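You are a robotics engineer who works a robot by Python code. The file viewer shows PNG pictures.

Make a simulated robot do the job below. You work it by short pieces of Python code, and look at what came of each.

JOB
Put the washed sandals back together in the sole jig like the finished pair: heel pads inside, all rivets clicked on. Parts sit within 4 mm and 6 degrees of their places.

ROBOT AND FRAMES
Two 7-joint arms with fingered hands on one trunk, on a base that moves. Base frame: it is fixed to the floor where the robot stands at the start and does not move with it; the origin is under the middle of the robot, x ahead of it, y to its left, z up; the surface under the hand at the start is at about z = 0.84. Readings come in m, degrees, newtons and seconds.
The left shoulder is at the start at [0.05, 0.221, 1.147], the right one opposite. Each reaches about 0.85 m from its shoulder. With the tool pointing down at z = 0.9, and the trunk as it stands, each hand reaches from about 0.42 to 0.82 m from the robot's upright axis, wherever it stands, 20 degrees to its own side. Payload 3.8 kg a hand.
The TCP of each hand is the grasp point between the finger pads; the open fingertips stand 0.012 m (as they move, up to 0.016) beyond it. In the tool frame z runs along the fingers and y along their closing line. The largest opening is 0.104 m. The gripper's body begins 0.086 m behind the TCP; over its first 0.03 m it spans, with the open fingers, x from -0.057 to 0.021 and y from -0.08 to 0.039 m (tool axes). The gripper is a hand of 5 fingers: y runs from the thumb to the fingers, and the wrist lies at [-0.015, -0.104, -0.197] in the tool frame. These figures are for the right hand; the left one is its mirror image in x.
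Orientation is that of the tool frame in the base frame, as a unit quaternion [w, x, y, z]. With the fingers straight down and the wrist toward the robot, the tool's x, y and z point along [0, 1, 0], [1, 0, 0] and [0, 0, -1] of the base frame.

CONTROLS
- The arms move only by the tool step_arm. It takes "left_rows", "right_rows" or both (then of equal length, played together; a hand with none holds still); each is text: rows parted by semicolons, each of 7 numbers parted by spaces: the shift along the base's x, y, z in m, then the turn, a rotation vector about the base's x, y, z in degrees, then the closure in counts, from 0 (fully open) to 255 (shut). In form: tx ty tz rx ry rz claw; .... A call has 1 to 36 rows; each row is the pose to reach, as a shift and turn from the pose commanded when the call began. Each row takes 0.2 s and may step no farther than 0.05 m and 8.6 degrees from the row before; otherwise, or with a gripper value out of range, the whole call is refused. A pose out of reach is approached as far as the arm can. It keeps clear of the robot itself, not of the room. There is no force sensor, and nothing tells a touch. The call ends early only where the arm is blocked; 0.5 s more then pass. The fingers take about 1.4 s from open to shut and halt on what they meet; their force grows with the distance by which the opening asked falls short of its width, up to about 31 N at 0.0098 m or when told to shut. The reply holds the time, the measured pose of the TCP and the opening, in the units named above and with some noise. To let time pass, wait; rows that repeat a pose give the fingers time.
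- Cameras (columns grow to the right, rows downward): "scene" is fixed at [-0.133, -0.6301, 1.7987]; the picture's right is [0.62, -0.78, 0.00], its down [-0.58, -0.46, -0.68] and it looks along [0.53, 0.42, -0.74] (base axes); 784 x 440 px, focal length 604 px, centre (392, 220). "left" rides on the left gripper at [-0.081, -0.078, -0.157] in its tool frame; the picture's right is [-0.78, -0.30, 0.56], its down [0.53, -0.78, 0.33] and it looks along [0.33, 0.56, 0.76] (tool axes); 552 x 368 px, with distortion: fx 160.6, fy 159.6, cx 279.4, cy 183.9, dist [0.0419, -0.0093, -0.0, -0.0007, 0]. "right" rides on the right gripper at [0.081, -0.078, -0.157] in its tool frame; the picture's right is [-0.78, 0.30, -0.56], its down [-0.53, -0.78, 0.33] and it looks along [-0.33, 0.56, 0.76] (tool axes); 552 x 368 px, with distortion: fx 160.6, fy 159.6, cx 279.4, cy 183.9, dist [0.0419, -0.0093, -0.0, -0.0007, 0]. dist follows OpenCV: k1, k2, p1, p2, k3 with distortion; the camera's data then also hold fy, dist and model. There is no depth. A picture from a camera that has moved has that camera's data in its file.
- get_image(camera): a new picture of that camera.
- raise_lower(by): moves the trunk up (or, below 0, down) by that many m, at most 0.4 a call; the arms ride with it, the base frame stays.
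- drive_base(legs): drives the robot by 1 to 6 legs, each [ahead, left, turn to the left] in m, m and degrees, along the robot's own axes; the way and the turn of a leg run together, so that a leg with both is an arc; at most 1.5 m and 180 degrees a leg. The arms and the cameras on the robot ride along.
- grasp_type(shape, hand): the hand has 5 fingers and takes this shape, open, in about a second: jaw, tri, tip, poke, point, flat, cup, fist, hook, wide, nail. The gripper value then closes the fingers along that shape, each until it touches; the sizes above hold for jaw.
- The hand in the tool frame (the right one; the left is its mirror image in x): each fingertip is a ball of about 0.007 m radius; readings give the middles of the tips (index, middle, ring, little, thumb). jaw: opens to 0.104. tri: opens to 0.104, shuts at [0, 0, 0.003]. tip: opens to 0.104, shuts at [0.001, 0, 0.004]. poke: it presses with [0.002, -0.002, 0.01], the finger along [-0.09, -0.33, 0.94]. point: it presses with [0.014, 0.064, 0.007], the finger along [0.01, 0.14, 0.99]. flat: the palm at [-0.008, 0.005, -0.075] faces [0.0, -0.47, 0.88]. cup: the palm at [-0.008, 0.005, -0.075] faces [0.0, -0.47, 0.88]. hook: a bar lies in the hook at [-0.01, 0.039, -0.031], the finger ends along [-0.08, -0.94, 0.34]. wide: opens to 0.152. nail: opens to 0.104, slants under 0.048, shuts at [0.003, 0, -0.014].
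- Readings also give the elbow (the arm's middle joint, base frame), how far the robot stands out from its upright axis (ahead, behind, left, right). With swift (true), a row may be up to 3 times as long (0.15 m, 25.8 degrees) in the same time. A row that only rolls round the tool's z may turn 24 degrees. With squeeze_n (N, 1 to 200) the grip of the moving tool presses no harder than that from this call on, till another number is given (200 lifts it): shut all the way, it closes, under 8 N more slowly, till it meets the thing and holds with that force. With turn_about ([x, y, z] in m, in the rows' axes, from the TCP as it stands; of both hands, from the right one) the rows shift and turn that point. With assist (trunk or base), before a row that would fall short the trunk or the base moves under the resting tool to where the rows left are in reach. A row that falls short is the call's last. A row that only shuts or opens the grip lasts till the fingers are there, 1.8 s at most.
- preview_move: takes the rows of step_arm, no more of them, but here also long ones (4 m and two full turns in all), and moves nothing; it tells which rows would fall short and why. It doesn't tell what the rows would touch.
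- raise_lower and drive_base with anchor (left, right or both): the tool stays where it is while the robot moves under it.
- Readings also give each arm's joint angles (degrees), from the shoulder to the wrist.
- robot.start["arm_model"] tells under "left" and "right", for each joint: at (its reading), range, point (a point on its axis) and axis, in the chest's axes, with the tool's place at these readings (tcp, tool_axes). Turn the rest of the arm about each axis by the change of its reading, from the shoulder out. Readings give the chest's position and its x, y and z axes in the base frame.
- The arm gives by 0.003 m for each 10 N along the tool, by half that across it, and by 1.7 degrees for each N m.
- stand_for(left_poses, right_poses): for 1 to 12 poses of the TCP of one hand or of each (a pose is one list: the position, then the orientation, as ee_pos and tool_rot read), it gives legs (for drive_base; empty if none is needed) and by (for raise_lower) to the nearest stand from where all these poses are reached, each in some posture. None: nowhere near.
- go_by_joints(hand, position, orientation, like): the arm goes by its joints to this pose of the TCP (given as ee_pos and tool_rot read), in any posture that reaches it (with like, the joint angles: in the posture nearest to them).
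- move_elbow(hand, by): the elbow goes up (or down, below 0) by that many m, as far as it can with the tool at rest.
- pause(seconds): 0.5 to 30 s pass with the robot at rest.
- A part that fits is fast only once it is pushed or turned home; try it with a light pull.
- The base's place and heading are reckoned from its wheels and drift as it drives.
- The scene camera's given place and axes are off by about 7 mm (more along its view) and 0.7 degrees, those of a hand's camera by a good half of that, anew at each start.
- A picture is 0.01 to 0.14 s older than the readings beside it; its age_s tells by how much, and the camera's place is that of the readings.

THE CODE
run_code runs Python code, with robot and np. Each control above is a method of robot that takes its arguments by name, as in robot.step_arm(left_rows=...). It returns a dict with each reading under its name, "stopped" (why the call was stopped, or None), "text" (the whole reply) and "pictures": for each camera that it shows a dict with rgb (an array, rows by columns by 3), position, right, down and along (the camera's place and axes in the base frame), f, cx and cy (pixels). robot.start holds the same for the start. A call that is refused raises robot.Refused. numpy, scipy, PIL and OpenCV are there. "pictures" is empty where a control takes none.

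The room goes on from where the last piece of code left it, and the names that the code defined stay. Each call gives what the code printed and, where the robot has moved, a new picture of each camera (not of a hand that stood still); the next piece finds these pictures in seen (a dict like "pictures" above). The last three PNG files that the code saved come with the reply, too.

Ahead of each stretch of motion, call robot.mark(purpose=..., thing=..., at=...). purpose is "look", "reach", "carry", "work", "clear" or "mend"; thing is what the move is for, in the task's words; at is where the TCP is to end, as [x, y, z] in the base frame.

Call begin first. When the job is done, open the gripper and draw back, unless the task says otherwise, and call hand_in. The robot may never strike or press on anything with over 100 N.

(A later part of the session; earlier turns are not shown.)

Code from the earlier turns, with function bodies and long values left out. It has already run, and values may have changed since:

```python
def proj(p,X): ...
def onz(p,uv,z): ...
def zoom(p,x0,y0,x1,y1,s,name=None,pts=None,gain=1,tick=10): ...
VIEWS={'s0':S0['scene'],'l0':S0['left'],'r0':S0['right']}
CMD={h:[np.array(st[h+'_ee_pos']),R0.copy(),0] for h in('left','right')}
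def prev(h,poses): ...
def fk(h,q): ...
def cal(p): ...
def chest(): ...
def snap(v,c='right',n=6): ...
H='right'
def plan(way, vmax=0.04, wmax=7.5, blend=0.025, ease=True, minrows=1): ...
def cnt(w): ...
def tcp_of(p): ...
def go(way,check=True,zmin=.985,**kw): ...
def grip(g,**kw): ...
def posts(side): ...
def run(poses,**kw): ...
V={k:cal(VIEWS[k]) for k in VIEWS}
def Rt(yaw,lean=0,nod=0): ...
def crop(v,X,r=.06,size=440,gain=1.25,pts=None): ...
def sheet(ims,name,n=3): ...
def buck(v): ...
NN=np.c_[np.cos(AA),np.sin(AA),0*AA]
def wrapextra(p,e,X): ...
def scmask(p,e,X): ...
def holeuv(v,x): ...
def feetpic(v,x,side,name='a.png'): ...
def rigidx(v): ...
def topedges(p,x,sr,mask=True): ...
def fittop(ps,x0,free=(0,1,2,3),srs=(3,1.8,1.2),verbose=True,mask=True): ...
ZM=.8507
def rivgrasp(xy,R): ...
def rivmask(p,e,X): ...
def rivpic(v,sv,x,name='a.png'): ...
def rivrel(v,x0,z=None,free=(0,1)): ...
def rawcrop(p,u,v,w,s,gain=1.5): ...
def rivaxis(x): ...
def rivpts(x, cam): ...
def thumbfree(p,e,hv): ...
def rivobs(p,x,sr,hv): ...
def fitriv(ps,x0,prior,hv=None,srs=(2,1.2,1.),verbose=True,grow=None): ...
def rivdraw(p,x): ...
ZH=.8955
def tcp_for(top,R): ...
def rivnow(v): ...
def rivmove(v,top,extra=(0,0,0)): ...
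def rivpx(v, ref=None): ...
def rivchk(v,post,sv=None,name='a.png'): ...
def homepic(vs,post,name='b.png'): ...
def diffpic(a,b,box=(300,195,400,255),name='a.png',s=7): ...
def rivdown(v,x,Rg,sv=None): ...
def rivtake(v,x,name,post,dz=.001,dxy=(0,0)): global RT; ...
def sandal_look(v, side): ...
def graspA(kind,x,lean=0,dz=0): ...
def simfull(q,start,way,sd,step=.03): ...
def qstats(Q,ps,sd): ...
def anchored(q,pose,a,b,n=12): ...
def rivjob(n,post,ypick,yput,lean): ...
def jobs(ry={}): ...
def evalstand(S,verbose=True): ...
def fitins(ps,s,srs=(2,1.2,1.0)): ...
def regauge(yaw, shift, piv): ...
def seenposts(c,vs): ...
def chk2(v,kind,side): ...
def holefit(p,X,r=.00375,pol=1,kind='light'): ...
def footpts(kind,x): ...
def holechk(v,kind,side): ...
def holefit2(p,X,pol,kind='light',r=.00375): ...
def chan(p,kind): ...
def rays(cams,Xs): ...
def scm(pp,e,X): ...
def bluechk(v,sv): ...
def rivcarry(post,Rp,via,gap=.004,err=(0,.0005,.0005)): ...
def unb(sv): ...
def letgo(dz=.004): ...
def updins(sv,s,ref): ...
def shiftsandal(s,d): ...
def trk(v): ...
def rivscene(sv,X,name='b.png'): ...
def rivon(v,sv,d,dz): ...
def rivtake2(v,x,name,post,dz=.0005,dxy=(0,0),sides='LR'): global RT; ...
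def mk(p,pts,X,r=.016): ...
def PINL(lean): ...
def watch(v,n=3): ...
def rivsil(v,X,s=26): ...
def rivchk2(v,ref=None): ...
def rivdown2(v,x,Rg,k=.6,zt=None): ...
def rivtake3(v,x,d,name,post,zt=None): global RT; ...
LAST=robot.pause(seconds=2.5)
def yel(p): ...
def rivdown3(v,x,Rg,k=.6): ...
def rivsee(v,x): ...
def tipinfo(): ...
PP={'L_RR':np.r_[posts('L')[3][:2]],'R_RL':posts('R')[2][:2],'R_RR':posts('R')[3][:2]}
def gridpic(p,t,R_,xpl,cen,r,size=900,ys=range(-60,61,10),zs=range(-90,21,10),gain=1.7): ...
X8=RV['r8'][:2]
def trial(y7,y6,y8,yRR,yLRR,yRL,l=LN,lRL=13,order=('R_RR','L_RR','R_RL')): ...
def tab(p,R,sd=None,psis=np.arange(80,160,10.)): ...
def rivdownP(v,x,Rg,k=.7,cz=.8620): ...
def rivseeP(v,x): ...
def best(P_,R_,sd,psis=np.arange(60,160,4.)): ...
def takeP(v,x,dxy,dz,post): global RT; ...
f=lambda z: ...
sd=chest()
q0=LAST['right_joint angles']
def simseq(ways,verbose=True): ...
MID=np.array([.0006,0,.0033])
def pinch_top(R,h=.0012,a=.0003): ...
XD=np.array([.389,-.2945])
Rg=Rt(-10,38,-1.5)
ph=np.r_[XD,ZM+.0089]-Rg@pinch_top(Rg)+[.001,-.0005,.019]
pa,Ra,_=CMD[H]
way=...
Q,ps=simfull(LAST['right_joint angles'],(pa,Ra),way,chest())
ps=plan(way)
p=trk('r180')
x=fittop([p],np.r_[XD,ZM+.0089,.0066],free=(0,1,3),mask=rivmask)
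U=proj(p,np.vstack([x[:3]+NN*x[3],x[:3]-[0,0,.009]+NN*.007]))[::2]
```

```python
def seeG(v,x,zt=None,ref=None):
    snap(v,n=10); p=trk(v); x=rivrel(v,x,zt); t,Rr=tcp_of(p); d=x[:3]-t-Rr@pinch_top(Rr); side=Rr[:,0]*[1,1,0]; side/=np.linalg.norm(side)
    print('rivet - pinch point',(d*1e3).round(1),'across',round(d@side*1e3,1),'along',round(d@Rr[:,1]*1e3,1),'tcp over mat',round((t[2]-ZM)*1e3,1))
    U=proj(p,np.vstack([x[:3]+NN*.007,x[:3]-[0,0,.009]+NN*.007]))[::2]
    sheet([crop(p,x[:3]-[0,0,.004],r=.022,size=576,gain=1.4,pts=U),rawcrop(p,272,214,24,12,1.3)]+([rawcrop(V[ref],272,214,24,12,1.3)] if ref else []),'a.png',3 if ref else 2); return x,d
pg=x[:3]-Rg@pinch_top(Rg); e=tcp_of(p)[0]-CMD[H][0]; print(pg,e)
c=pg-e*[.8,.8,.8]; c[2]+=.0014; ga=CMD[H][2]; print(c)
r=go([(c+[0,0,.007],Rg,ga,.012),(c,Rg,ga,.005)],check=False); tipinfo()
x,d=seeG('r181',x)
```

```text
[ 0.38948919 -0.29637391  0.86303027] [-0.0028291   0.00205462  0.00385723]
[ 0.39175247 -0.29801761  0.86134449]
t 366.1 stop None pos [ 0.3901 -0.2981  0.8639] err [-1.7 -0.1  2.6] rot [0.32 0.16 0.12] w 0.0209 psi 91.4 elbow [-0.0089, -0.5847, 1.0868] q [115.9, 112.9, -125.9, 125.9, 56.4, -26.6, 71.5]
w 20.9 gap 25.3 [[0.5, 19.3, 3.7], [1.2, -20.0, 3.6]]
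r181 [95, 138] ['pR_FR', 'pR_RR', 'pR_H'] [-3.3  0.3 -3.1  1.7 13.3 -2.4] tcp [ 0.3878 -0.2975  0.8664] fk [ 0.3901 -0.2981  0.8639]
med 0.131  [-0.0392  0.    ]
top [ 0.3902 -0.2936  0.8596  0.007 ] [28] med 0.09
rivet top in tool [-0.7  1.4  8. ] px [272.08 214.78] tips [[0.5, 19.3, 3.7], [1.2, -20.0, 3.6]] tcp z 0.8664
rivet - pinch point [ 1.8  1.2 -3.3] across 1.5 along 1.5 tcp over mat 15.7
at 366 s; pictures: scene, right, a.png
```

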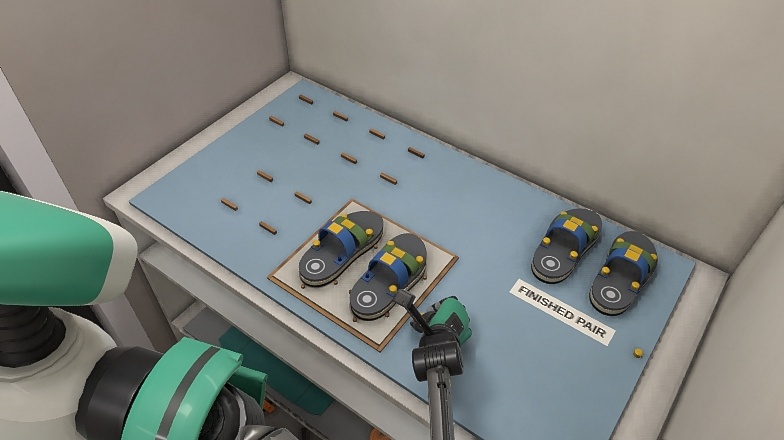

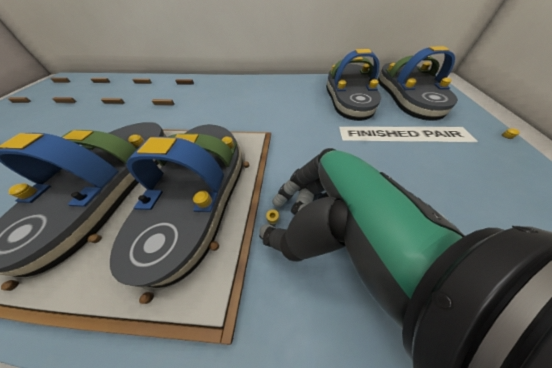

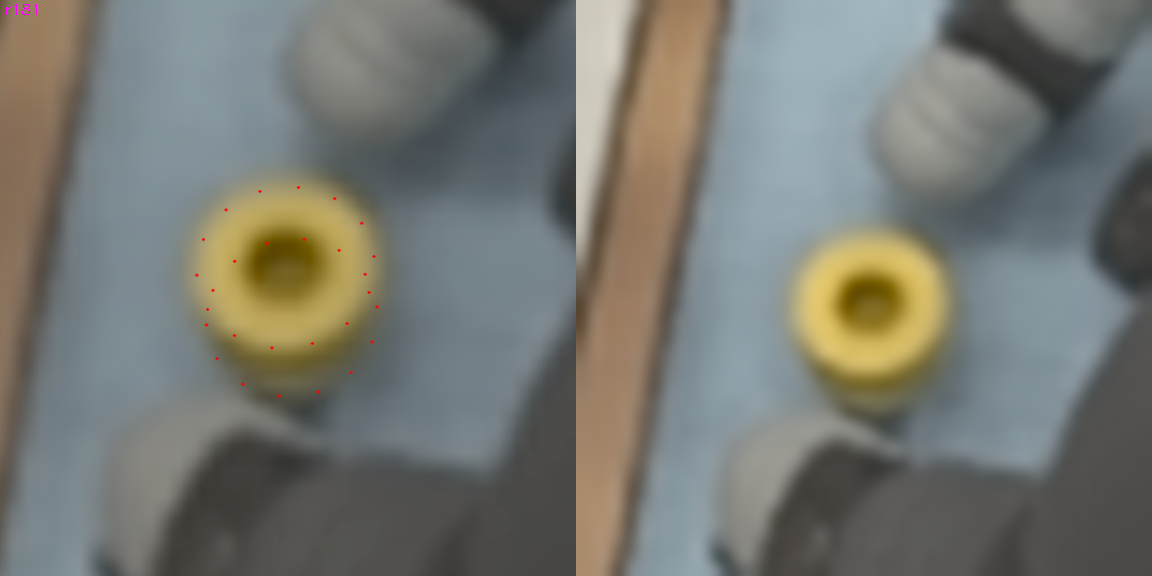

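```python
pa,Ra,ga=CMD[H]
r=run([(pa+[.0015,.001,-.0014],Ra,ga)]); tipinfo()
x,d=seeG('r182',x,ref='r181')
```

```text
t 366.6 stop None pos [ 0.391  -0.2969  0.8629] err [-2.3  0.1  3. ] rot [0.32 0.16 0.12] w 0.0243 psi 91.5 elbow [-0.0061, -0.5861, 1.0873] q [116.1, 112.4, -126.2, 125.7, 55.9, -26.5, 72.1]
w 24.3 gap 25.3 [[0.5, 19.3, 3.7], [1.2, -20.0, 3.6]]
r182 [94, 137] ['pR_FR', 'pR_RR', 'pR_H'] [-3.2  0.6 -3.5  1.2 11.7 -2.9] tcp [ 0.3888 -0.2963  0.8657] fk [ 0.391  -0.2969  0.8629]
med 0.132  [-0.0392  0.    ]
top [ 0.3902 -0.2935  0.8596  0.007 ] [28] med 0.11
rivet top in tool [-1.4  0.7  6.7] px [272.92 215.42] tips [[0.5, 19.3, 3.7], [1.2, -20.0, 3.6]] tcp z 0.8657
rivet - pinch point [ 0.8  0.1 -2.7] across 0.2 along 0.7 tcp over mat 15.0
at 367 s; pictures: scene, right, a.png
```

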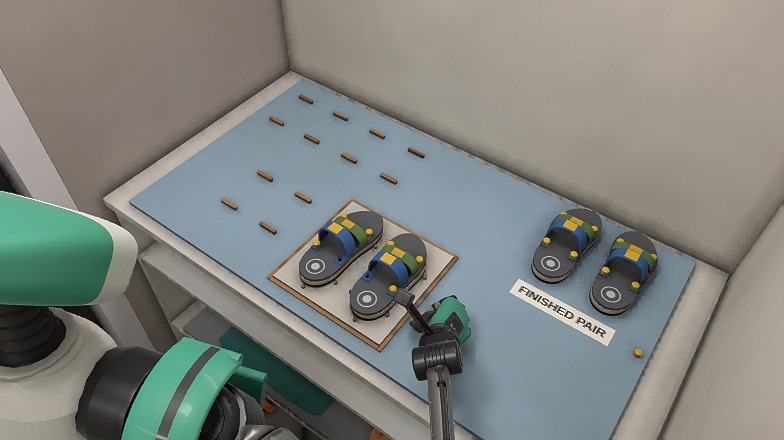

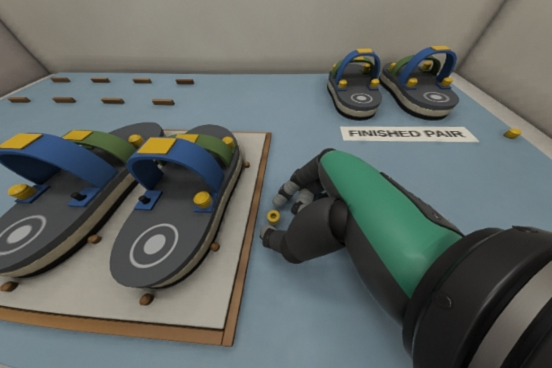

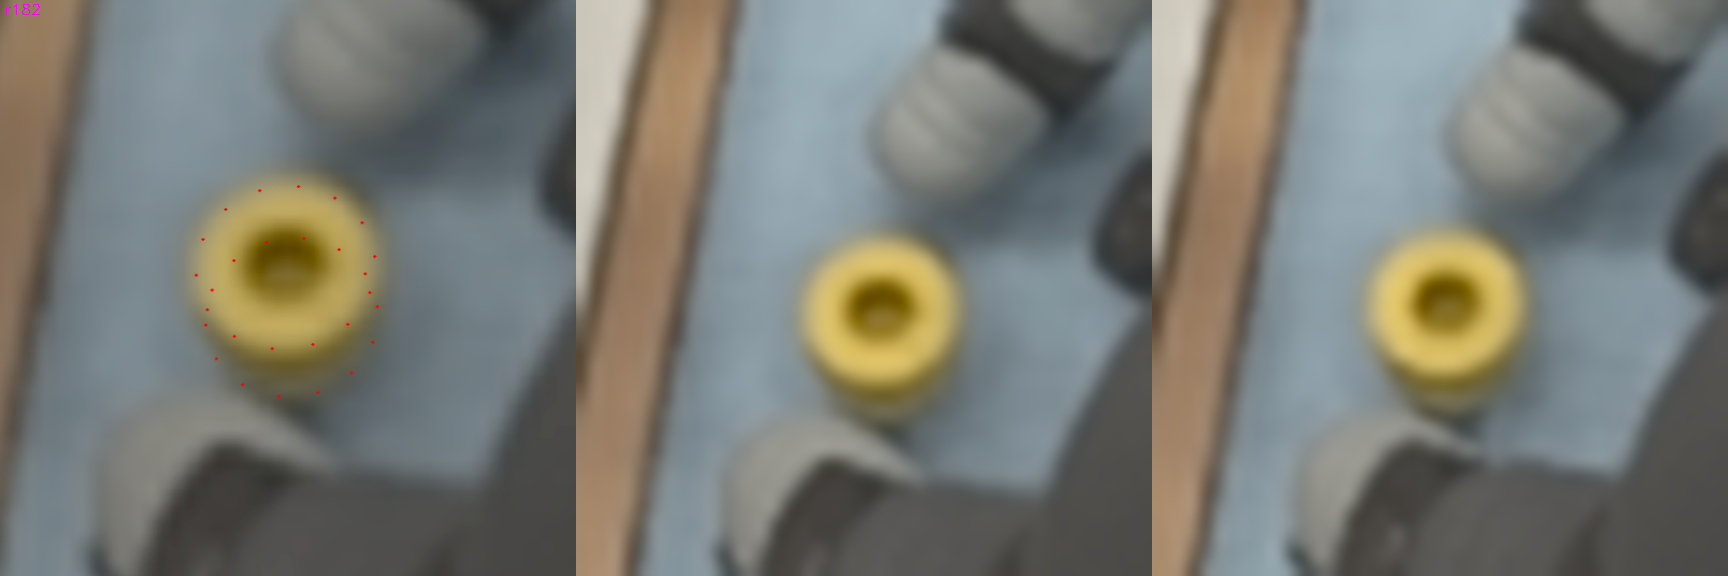

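```python
r=grip(255,squeeze_n=5); tipinfo()
x,d=seeG('r183',x,ref='r182')
```

```text
t 368.1 stop None pos [ 0.3919 -0.2955  0.8637] err [-1.4  1.5  3.8] rot [0.32 0.16 0.12] w 0.0071 psi 91.6 elbow [-0.0061, -0.5861, 1.0873] q [116.2, 112.4, -126.4, 125.7, 55.6, -26.4, 72.4]
w 7.1 gap 7.4 [[1.5, 7.3, 4.2], [2.1, -14.0, 2.8]]
r183 [93, 135] ['pL_RR', 'pR_FR', 'pR_RR', 'pR_H'] [-3.4  0.  -2.8  2.6 12.8 -2.5] tcp [ 0.3891 -0.2952  0.865 ] fk [ 0.3919 -0.2955  0.8637]
med 0.143  [-0.0392  0.    ]
top [ 0.3889 -0.2949  0.8596  0.007 ] [20] med 0.07
rivet top in tool [-3.  -0.4  4.4] px [274.91 216.57] tips [[1.5, 7.3, 4.2], [2.1, -14.0, 2.8]] tcp z 0.865
rivet - pinch point [-0.7 -2.4 -1.9] across -2.5 along -0.3 tcp over mat 14.3
at 368 s; pictures: scene, right, a.png
```

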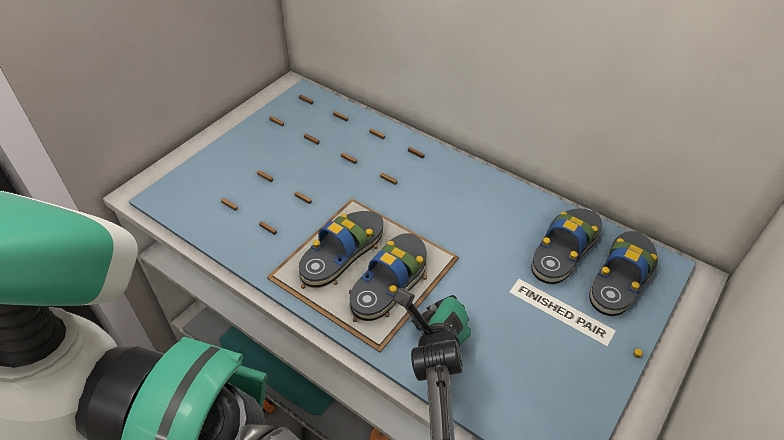

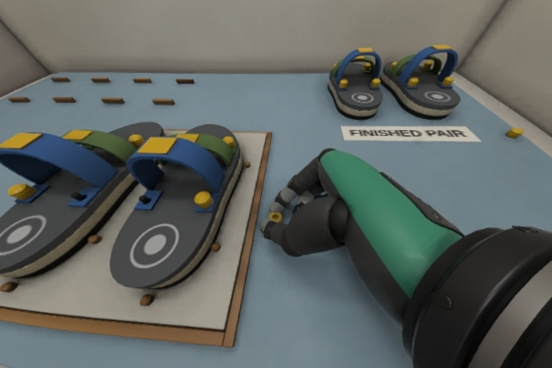

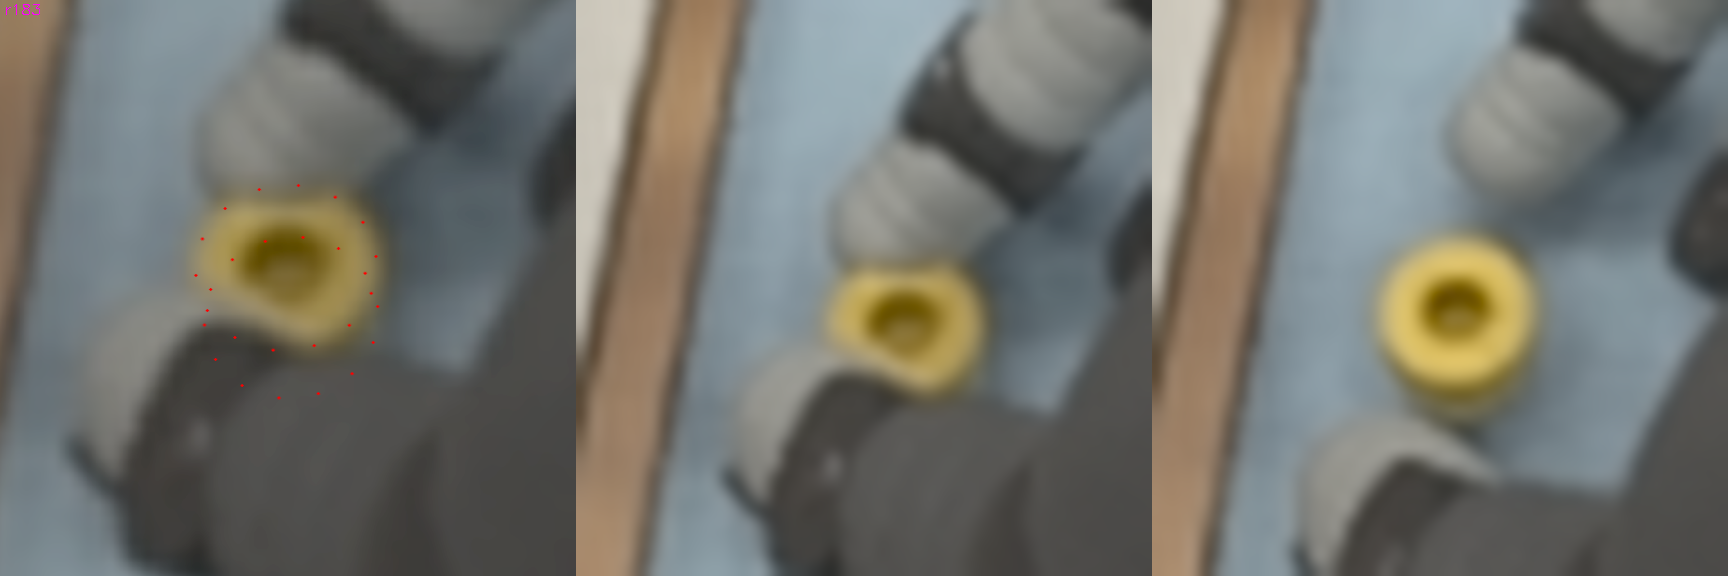

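```python
pa,Ra,ga=CMD[H]
r=run([(pa+[0,0,.0003],Ra,cnt(.023)),(pa+[0,0,.0006],Ra,cnt(.023)),(pa+[-.0005,-.003,.0008],Ra,cnt(.023)),(pa+[-.0005,-.003,.0008],Ra,cnt(.023))]); tipinfo()
x,d=seeG('r184',x,ref='r182')
```

```text
t 370.2 stop None pos [ 0.3903 -0.2987  0.8637] err [-2.5  1.3  3. ] rot [ 0.15 -0.04  0.21] w 0.0241 psi 91.7 elbow [-0.0047, -0.5876, 1.088] q [115.7, 112.8, -125.9, 125.6, 56.3, -26.3, 71.5]
w 24.1 gap 21.7 [[0.4, 18.3, 4.5], [1.9, -17.3, 2.2]]
r184 [84, 136] ['pL_RR', 'pR_FR', 'pR_RR', 'pR_H'] [-2.6  0.1 -2.   3.  10.6 -3.5] tcp [ 0.3888 -0.2985  0.8646] fk [ 0.3903 -0.2987  0.8637]
med 0.121  [-0.0392  0.    ]
top [ 0.3924 -0.2968  0.8596  0.007 ] [28] med 0.06
rivet top in tool [-1.3  3.1  5.5] px [274.1 213.3] tips [[0.4, 18.3, 4.5], [1.9, -17.3, 2.2]] tcp z 0.8646
rivet - pinch point [ 3.  -1.  -1.6] across -0.5 along 3.1 tcp over mat 13.9
at 370 s; pictures: scene, right, a.png
```

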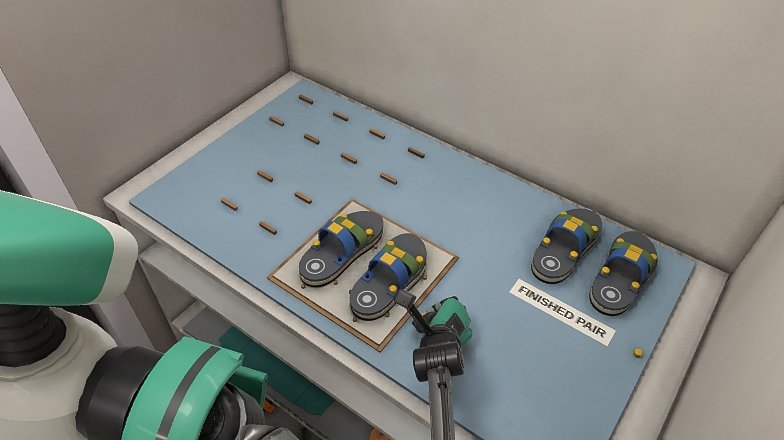

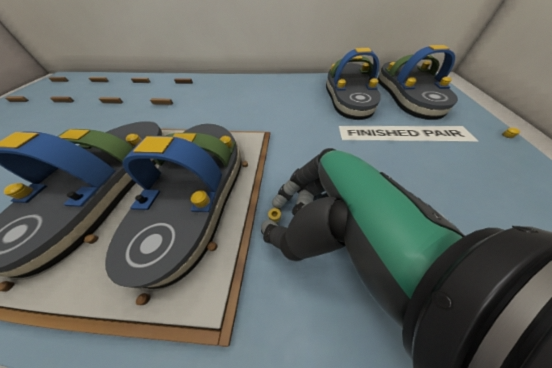

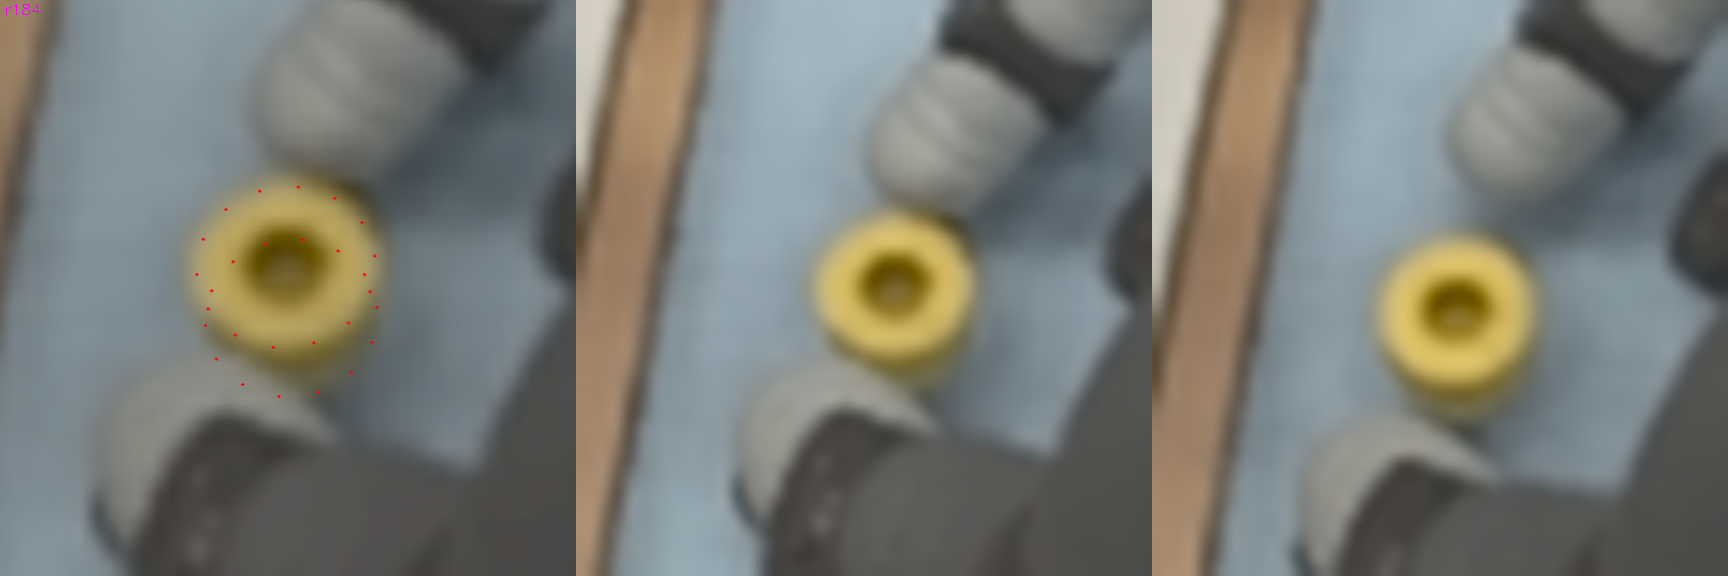

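```python
pa,Ra,ga=CMD[H]
r=run([(pa+[.0024,-.0011,.0008],Ra,ga)]); tipinfo()
x,d=seeG('r185',x,ref='r184')
```

```text
t 370.9 stop None pos [ 0.394  -0.2995  0.8649] err [-1.2  1.6  3.4] rot [0.24 0.09 0.09] w 0.0236 psi 91.8 elbow [-0.0035, -0.584, 1.0879] q [115.6, 112.4, -125.5, 125.1, 57.3, -26.3, 71.0]
w 23.6 gap 25.9 [[-0.1, 18.7, 3.4], [1.9, -21.1, 3.7]]
r185 [80, 137] ['pR_FR', 'pR_RR', 'pR_H'] [-2.8  0.  -3.2  3.1 11.1 -4.9] tcp [ 0.3918 -0.2993  0.8663] fk [ 0.394  -0.2995  0.8649]
med 0.13  [-0.0392  0.    ]
top [ 0.3922 -0.2968  0.8596  0.007 ] [28] med 0.06
rivet top in tool [-2.1 -0.2  6.8] px [273.13 216.4 ] tips [[-0.1, 18.7, 3.4], [1.9, -21.1, 3.7]] tcp z 0.8663
rivet - pinch point [-0.1 -0.3 -3.2] across -0.3 along -0.1 tcp over mat 15.6
at 371 s; pictures: scene, a.png
```

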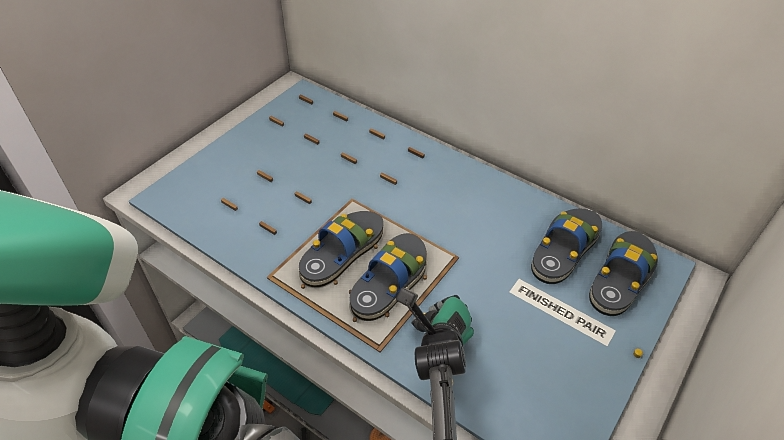

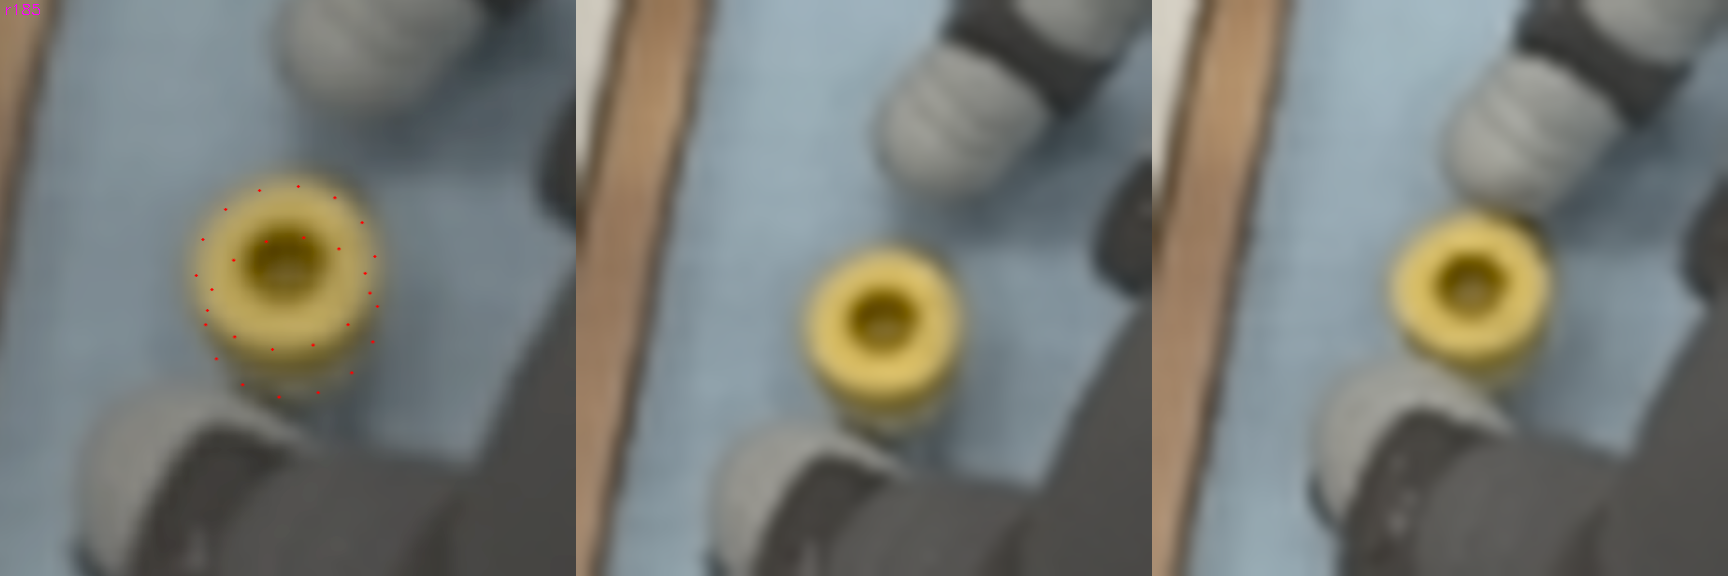

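```python
snap('s124','scene'); V['s124']=cal(VIEWS['s124']); p=unb('s123')
sheet([zoom(p,340,330,520,440,7,None,gain=1.4)],'a.png',1)
sd=chest(); pa,Ra,_=CMD[H]; q0=LAST['right_joint angles']
for y0,y1,F_ in ((10,50,(.365,-.47)),(10,35,(.35,-.47)),(10,60,(.365,-.44)),(10,45,(.365,-.52))):
    print(y0,y1,F_); F_=np.r_[F_,.865]
    simseq([('pick',[(np.array([.392,-.297,.863]),Rt(y0,4))]),('turn1',[(F_,Rt(y1,-70))]),('back',[(F_,Rt(y1,2))]),('turn2',[(F_,Rt(y1,-66))]),('final',[(F_,Rt(-50,3))])])
```

```text
10 50 (0.365, -0.47)
  pick   m 18(j4) ez 1.09 ew 0.14 ww 0.31 d 0.34-0.34 j6max -28 q [ 113.   98. -116.  126.   55.  -52.   52.] E [ 0.06 -0.57  1.11]
  turn1  m 6(j4) ez 1.10 ew 0.14 ww 0.29 d 0.28-0.33 j6max -35 q [ 103.  128. -132.  134.  -39.  -35.   33.] E [-0.09 -0.58  1.1 ]
  back   m 7(j2) ez 1.11 ew 0.15 ww 0.15 d 0.30-0.44 j6max 46 q [-14. 140. -49. 100.  46.  46.  55.] E [ 0.14 -0.45  1.31]
  turn2  m 7(j2) ez 1.06 ew 0.15 ww 0.16 d 0.30-0.43 j6max 42 q [ 115.  136. -135.  134.  -19.  -28.   10.] E [-0.12 -0.56  1.06]
  final  m -2(j1) ez 0.91 ew 0.17 ww 0.29 d 0.28-0.34 j6max -30 q [ 172.  143. -146.  126.   14. -102.   58.] E [-0.   -0.49  0.91]
10 35 (0.35, -0.47)
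  pick   m 18(j4) ez 1.09 ew 0.14 ww 0.31 d 0.34-0.34 j6max -28 q [ 113.   98. -116.  126.   55.  -52.   52.] E [ 0.06 -0.57  1.11]
  turn1  m 4(j4) ez 1.11 ew 0.14 ww 0.34 d 0.27-0.33 j6max -54 q [  94.  115. -129.  138.  -29.  -64.   38.] E [-0.03 -0.59  1.12]
  back   m 5(j4) ez 1.12 ew 0.14 ww 0.17 d 0.27-0.40 j6max -25 q [ 74. 118. -86. 110. 120. -37. -38.] E [-0.03 -0.58  1.18]
  turn2  m 5(j4) ez 1.15 ew 0.14 ww 0.18 d 0.27-0.39 j6max -20 q [  81.  114. -116.  139.  -24.  -62.   42.] E [-0.02 -0.59  1.15]
  final  m 5(j4) ez 1.10 ew 0.14 ww 0.31 d 0.27-0.32 j6max -64 q [ 110.  113. -112.  129.   42.  -82.   94.] E [-0.01 -0.59  1.1 ]
10 60 (0.365, -0.44)
  pick   m 18(j4) ez 1.09 ew 0.14 ww 0.31 d 0.34-0.34 j6max -28 q [ 113.   98. -116.  126.   55.  -52.   52.] E [ 0.06 -0.57  1.11]
  turn1  m 5(j4) ez 1.08 ew 0.14 ww 0.28 d 0.28-0.33 j6max -21 q [ 109.  133. -135.  134.  -42.  -21.   29.] E [-0.12 -0.57  1.08]
  back   m 10(j4) ez 1.10 ew 0.15 ww 0.18 d 0.30-0.44 j6max 44 q [ -8. 135. -44. 100.  29.  44.  62.] E [ 0.12 -0.47  1.31]
  turn2  m 10(j4) ez 1.07 ew 0.15 ww 0.18 d 0.30-0.43 j6max 40 q [ 111.  135. -133.  134.  -22.  -18.   12.] E [-0.12 -0.57  1.07]
  final  m -5(j3) ez 0.91 ew 0.17 ww 0.29 d 0.27-0.33 j6max -21 q [ 174.  143. -151.  128.   12. -105.   62.] E [ 0.01 -0.48  0.91]
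10 45 (0.365, -0.52)
  pick   m 18(j4) ez 1.09 ew 0.14 ww 0.31 d 0.34-0.34 j6max -28 q [ 113.   98. -116.  126.   55.  -52.   52.] E [ 0.06 -0.57  1.11]
  turn1  m 8(j4) ez 1.09 ew 0.14 ww 0.26 d 0.29-0.33 j6max -31 q [ 106.  133. -131.  130.  -36.  -31.   31.] E [-0.11 -0.57  1.09]
  back   m 12(j2) ez 1.10 ew 0.15 ww 0.11 d 0.32-0.47 j6max 47 q [ -9. 134. -53.  94.  40.  47.  61.] E [ 0.12 -0.48  1.3 ]
  turn2  m 9(j2) ez 1.06 ew 0.15 ww 0.12 d 0.32-0.45 j6max 42 q [ 115.  138. -131.  130.  -17.  -26.   10.] E [-0.13 -0.56  1.06]
  final  m 6(j1) ez 0.94 ew 0.17 ww 0.26 d 0.30-0.36 j6max -28 q [ 164.  139. -137.  122.   22.  -95.   58.] E [-0.02 -0.51  0.94]
at 371 s; pictures: a.png
```

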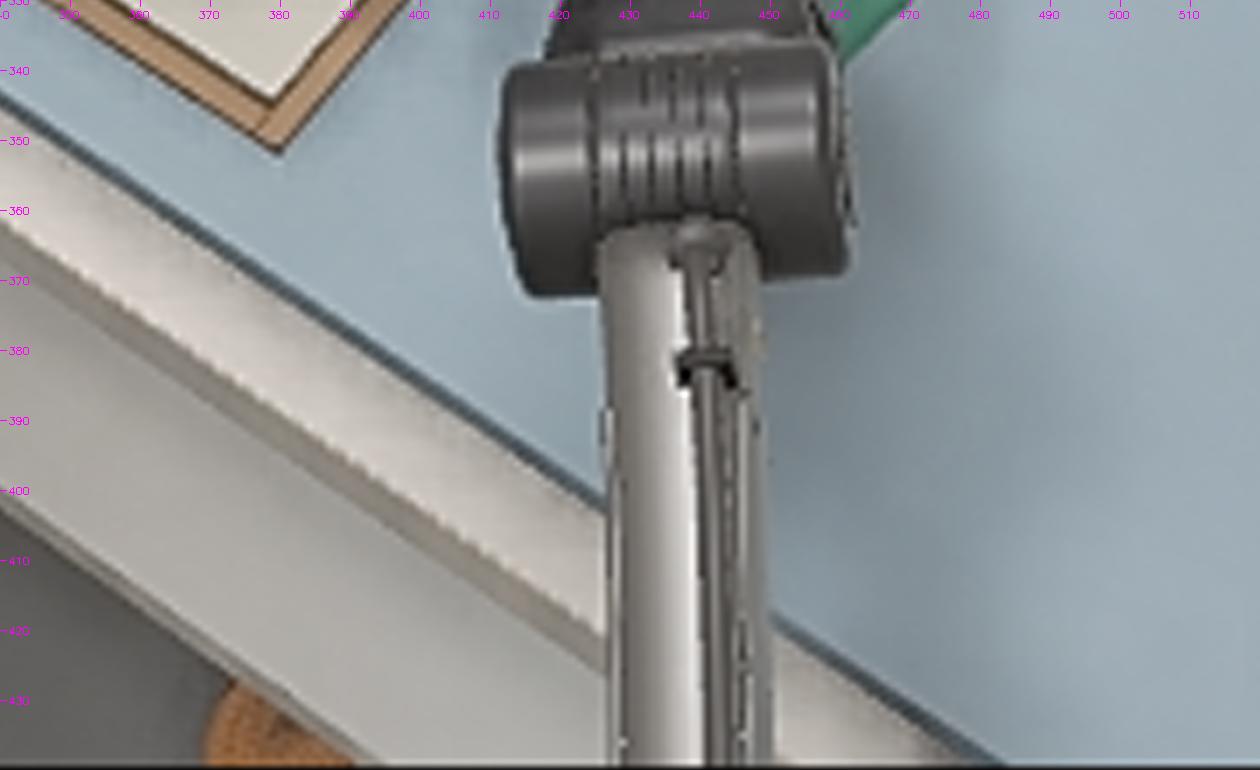

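```python
print('bench edge',onz(p,np.array([[340,361.],[390,396],[425,421]]),.847).round(3),'mat',onz(p,np.array([[400,382.],[480,437]]),ZM).round(3))
CAMC=np.array([.085,-.085,-.166])
res=[]
for y1 in (15,22,30,36):
    for F0 in ((.32,-.50),(.34,-.50),(.32,-.55),(.34,-.55),(.36,-.53)):
        F_=np.r_[F0,.865]
        o=simseq([('pick',[(np.array([.392,-.297,.863]),Rt(10,4))]),('turn1',[(F_,Rt(y1,-70))]),('back',[(F_,Rt(y1,2))]),('turn2',[(F_,Rt(y1,-66))]),('final',[(F_,Rt(-50,3))])],verbose=False)
        c=F_+Rt(y1,-70)@CAMC
        print(y1,F0,'cam',c.round(3),'m',[f"{a['m']:.0f}j{a['j']}" for a in o[1:]],'ww',round(min(a['ww'] for a in o),2),'q',o[1]['q'],o[2]['q'])
```

```text
bench edge [[ 0.23  -0.233  0.847]
 [ 0.234 -0.343  0.847]
 [ 0.236 -0.415  0.847]] mat [[ 0.263 -0.342  0.851]
 [ 0.269 -0.501  0.851]]
15 (0.32, -0.5) cam [ 0.19  -0.343  0.842] m ['4j4', '3j4', '3j4', '5j4'] ww 0.17 q [  92.  106. -127.  138.  -16.  -88.   42.] [  94.  129. -100.  119.   92.  -40.   -6.]
15 (0.34, -0.5) cam [ 0.21  -0.343  0.842] m ['6j4', '6j4', '7j4', '8j4'] ww 0.17 q [  94.  104. -126.  135.  -14.  -87.   41.] [ 100.  126. -102.  116.   90.  -43.   -5.]
15 (0.32, -0.55) cam [ 0.19  -0.393  0.842] m ['5j4', '7j4', '7j4', '8j4'] ww 0.12 q [  92.  116. -126.  135.  -19.  -77.   41.] [ 85. 129. -96. 111. 109. -36. -22.]
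15 (0.34, -0.55) cam [ 0.21  -0.393  0.842] m ['8j4', '10j4', '10j4', '11j4'] ww 0.12 q [  94.  113. -125.  132.  -17.  -76.   40.] [ 91. 125. -98. 108. 104. -40. -19.]
15 (0.36, -0.53) cam [ 0.23  -0.373  0.842] m ['10j4', '12j4', '12j4', '13j4'] ww 0.14 q [  95.  106. -125.  130.  -13.  -80.   40.] [ 100.  122. -102.  108.   96.  -43.  -12.]
22 (0.32, -0.5) cam [ 0.172 -0.36   0.842] m ['2j4', '2j4', '2j4', '3j4'] ww 0.16 q [  91.  113. -128.  139.  -24.  -78.   40.] [ 82. 127. -93. 116. 108. -35. -22.]
22 (0.34, -0.5) cam [ 0.192 -0.36   0.842] m ['5j4', '6j4', '5j4', '7j4'] ww 0.16 q [  93.  110. -127.  137.  -21.  -78.   40.] [ 89. 124. -96. 113. 103. -39. -19.]
22 (0.32, -0.55) cam [ 0.172 -0.41   0.842] m ['4j4', '7j4', '-13j5', '-58j5'] ww 0.11 q [  93.  122. -127.  136.  -26.  -66.   39.] [ 67. 127. -88. 108. 133. -31. -44.]
22 (0.34, -0.55) cam [ 0.192 -0.41   0.842] m ['7j4', '10j4', '10j4', '10j4'] ww 0.11 q [  95.  119. -126.  133.  -23.  -66.   39.] [ 78. 123. -92. 104. 121. -37. -36.]
22 (0.36, -0.53) cam [ 0.212 -0.39   0.842] m ['9j4', '11j4', '11j4', '12j4'] ww 0.13 q [  95.  112. -125.  132.  -20.  -70.   38.] [ 90. 120. -96. 105. 109. -41. -26.]
30 (0.32, -0.5) cam [ 0.154 -0.382  0.842] m ['1j4', '2j4', '-2j5', '-67j5'] ww 0.15 q [  92.  121. -129.  140.  -31.  -65.   39.] [ 52. 127. -79. 113. 146. -26. -56.]
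30 (0.34, -0.5) cam [ 0.174 -0.382  0.842] m ['4j4', '5j4', '5j4', '6j4'] ww 0.15 q [  94.  117. -128.  137.  -28.  -65.   38.] [ 72. 122. -87. 110. 124. -35. -39.]
30 (0.32, -0.55) cam [ 0.154 -0.432  0.842] m ['4j4', '8j4', '2j2', '-1j2'] ww 0.1 q [  97.  131. -130.  135.  -33.  -51.   37.] [ -4. 138. -65. 104.  54.  42.  55.]
30 (0.34, -0.55) cam [ 0.174 -0.432  0.842] m ['6j4', '7j2', '7j2', '-70j5'] ww 0.1 q [  98.  127. -128.  133.  -30.  -52.   37.] [-11. 139. -62. 101.  59.  45.  55.]
30 (0.36, -0.53) cam [ 0.194 -0.412  0.842] m ['8j4', '11j4', '11j4', '11j4'] ww 0.12 q [  97.  120. -127.  132.  -27.  -58.   37.] [ 72. 118. -87. 101. 128. -38. -46.]
36 (0.32, -0.5) cam [ 0.142 -0.4    0.842] m ['1j4', '3j4', '3j4', '2j4'] ww 0.14 q [  94.  127. -131.  140.  -37.  -54.   38.] [ -5. 142. -61. 110.  56.  40.  51.]
36 (0.34, -0.5) cam [ 0.162 -0.4    0.842] m ['4j4', '6j4', '6j4', '5j4'] ww 0.14 q [  96.  124. -130.  137.  -34.  -54.   37.] [ -7. 140. -57. 107.  54.  40.  55.]
36 (0.32, -0.55) cam [ 0.142 -0.45   0.842] m ['4j4', '9j4', '2j2', '2j2'] ww 0.09 q [ 102.  138. -131.  134.  -38.  -39.   34.] [  5. 134. -66. 101.  38.  41.  62.]
36 (0.34, -0.55) cam [ 0.162 -0.45   0.842] m ['6j4', '11j2', '5j2', '5j2'] ww 0.09 q [ 102.  133. -130.  132.  -35.  -40.   34.] [ -5. 135. -62.  98.  46.  44.  59.]
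36 (0.36, -0.53) cam [ 0.182 -0.43   0.842] m ['7j4', '3j2', '3j2', '-72j5'] ww 0.11 q [ 100.  125. -129.  131.  -32.  -47.   35.] [-21. 142. -57.  98.  64.  51.  53.]
at 371 s; pictures: none, as the robot has not moved
```

```python
Rg=Rt(8,4); pa,Ra,ga=CMD[H]; e=np.array([-.002,.0012,.003])
pg=x[:3]-Rg@pinch_top(Rg); ph=pg-e+[0,0,.008]
robot.mark(purpose='mend',thing='dropped rivet',at=np.round(pg,3).tolist())
way=[(pa+[0,0,.006],Rt(-7,32,-1),cnt(.025),.008),(ph+[0,0,.002],Rt(4,10),cnt(.025)),(ph,Rg,cnt(.025))]
r=go(way,check=False); tipinfo()
x,d=seeG('r186',x)
```

```text
t 372.8 stop None pos [ 0.393  -0.2987  0.8707] err [-1.4  0.5  1.6] rot [-0.13  0.35  0.29] w 0.0236 psi 92.4 elbow [0.0642, -0.5713, 1.1166] q [111.2, 97.9, -112.8, 126.3, 56.1, -54.1, 53.2]
w 23.6 gap 26.3 [[-0.6, 20.0, 4.5], [-0.2, -20.3, 2.9]]
r186 [15, 138] ['pR_FR', 'pR_RR'] [-1.2 -0.8 -1.8 -4.6  5.6  2.3] tcp [ 0.3915 -0.2973  0.8721] fk [ 0.393  -0.2987  0.8707]
med 0.153  [-0.0392  0.    ]
top [ 0.3917 -0.2978  0.8596  0.007 ] [28] med 0.06
rivet top in tool [-1.2  0.2 12.4] px [270.09 216.6 ] tips [[-0.6, 20.0, 4.5], [-0.2, -20.3, 2.9]] tcp z 0.8721
rivet - pinch point [ 0.4 -1.5 -8. ] across -1.6 along 0.2 tcp over mat 21.4
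at 373 s; pictures: scene, right, a.png
```

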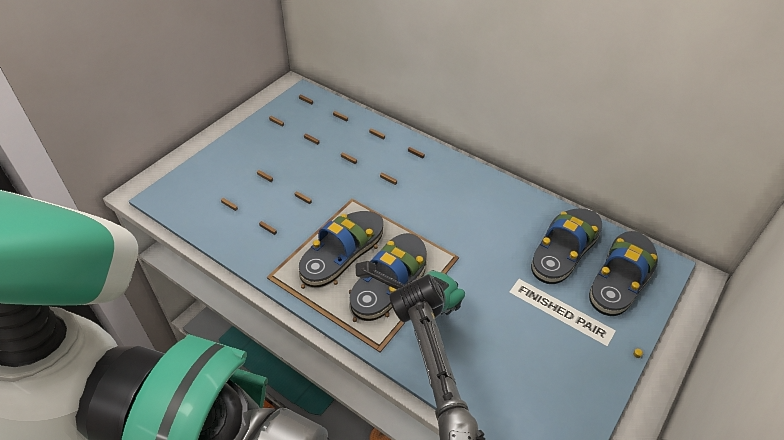

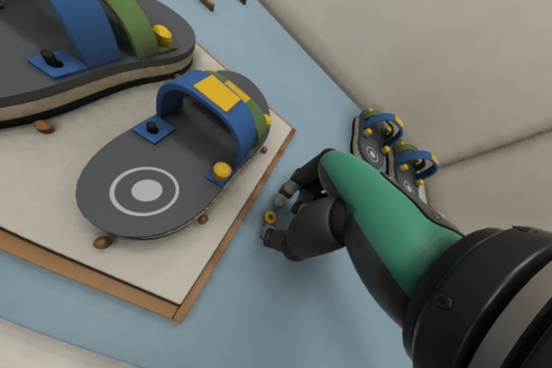

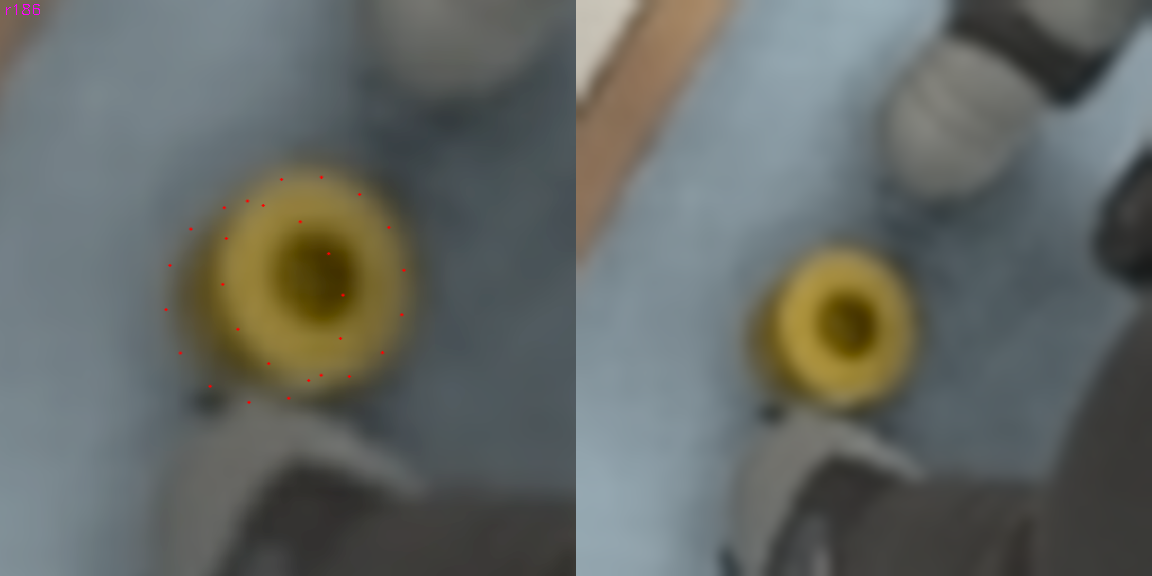

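```python
ims=[]
for k,X in (('r184',np.r_[PP['R_RR'],ZH-.004]),('r184',np.r_[posts('L')[2][:2],ZH-.004]),('r186',np.r_[posts('L')[1][:2],ZH-.004]),('r186',np.r_[PP['R_RR'],ZH-.004]),('r175',np.r_[posts('L')[1][:2],ZH-.004]),('r184',np.r_[X8,ZM+.004])):
    ims.append(crop(V[k],X,r=.013,size=500,gain=1.3))
sheet(ims,'a.png',3)
```

```text
at 373 s; pictures: a.png
```

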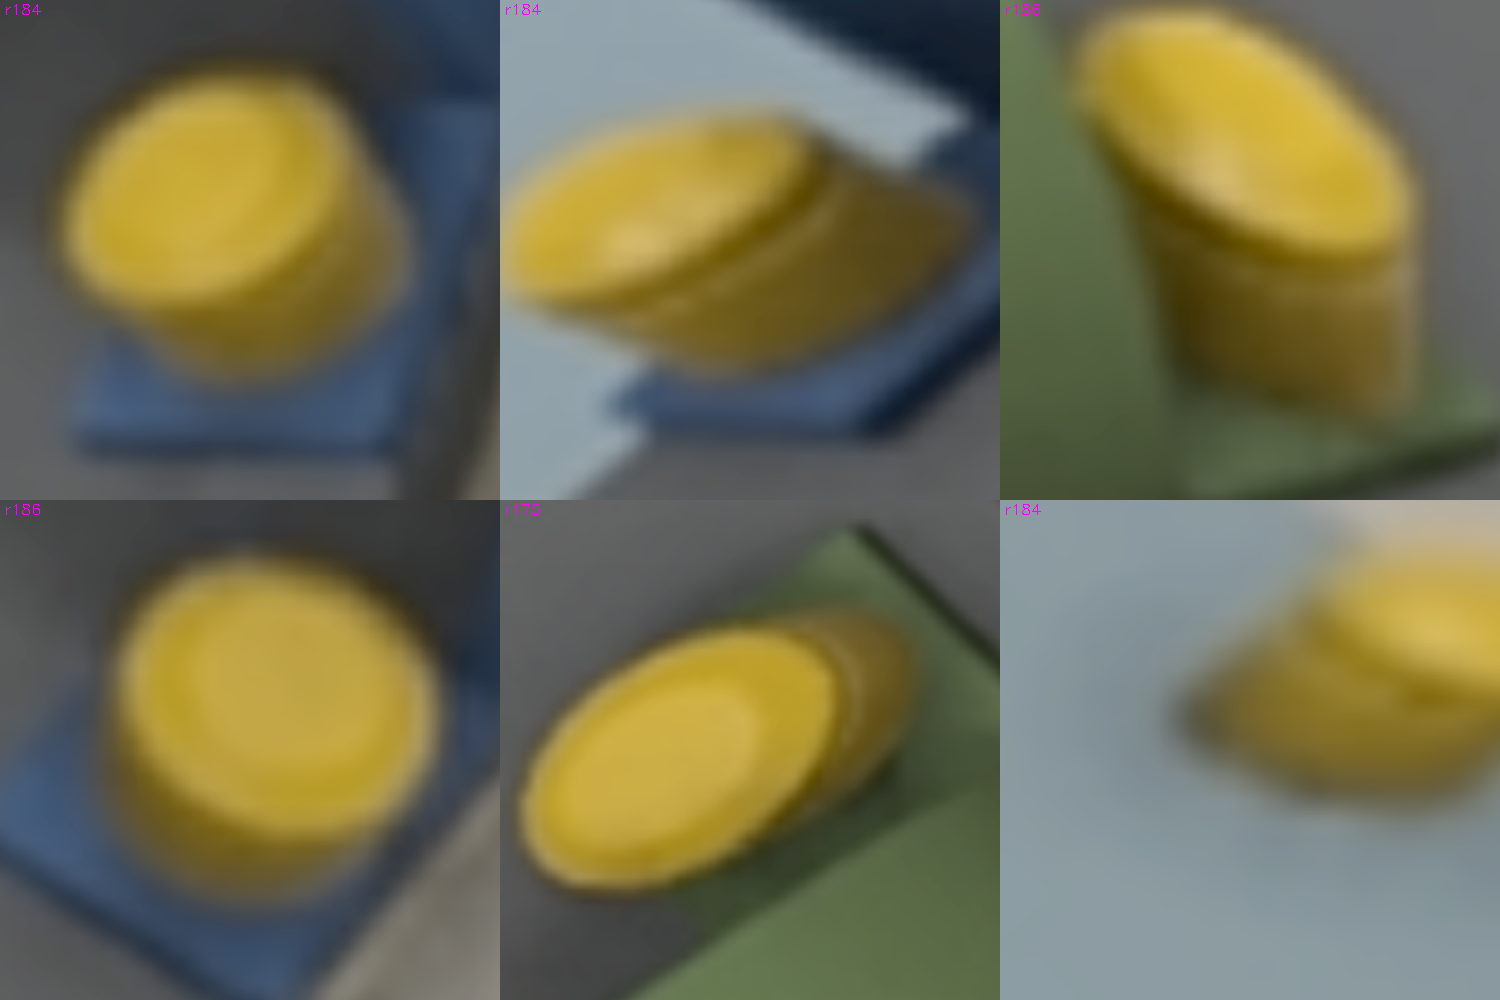

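```python
pa,Ra,ga=CMD[H]
c=pa+[.0004,-.0014,-.0086]
r=run([(c+[0,0,.003],Ra,ga),(c,Ra,ga)]); tipinfo()
x,d=seeG('r187',x,ref='r177d')
```

```text
t 373.4 stop None pos [ 0.3919 -0.2989  0.8647] err [-2.9  1.7  4.2] rot [0.21 0.21 0.44] w 0.0236 psi 93.1 elbow [0.0634, -0.5707, 1.115] q [110.4, 98.0, -113.4, 126.0, 55.1, -52.8, 53.7]
w 23.6 gap 26.3 [[-0.6, 20.0, 4.5], [-0.2, -20.3, 2.9]]
r187 [11, 137] ['pR_FR', 'pR_RR'] [-1.9 -1.6 -2.8 -7.3  4.2  3.4] tcp [ 0.3913 -0.2988  0.8655] fk [ 0.3919 -0.2989  0.8647]
med 0.165  [-0.0392  0.    ]
top [ 0.3916 -0.2978  0.8596  0.007 ] [28] med 0.13
rivet top in tool [0.5 0.5 5.9] px [271.91 214.6 ] tips [[-0.6, 20.0, 4.5], [-0.2, -20.3, 2.9]] tcp z 0.8655
rivet - pinch point [ 0.6 -0.1 -1.4] across -0.2 along 0.5 tcp over mat 14.8
at 373 s; pictures: scene, right, a.png
```

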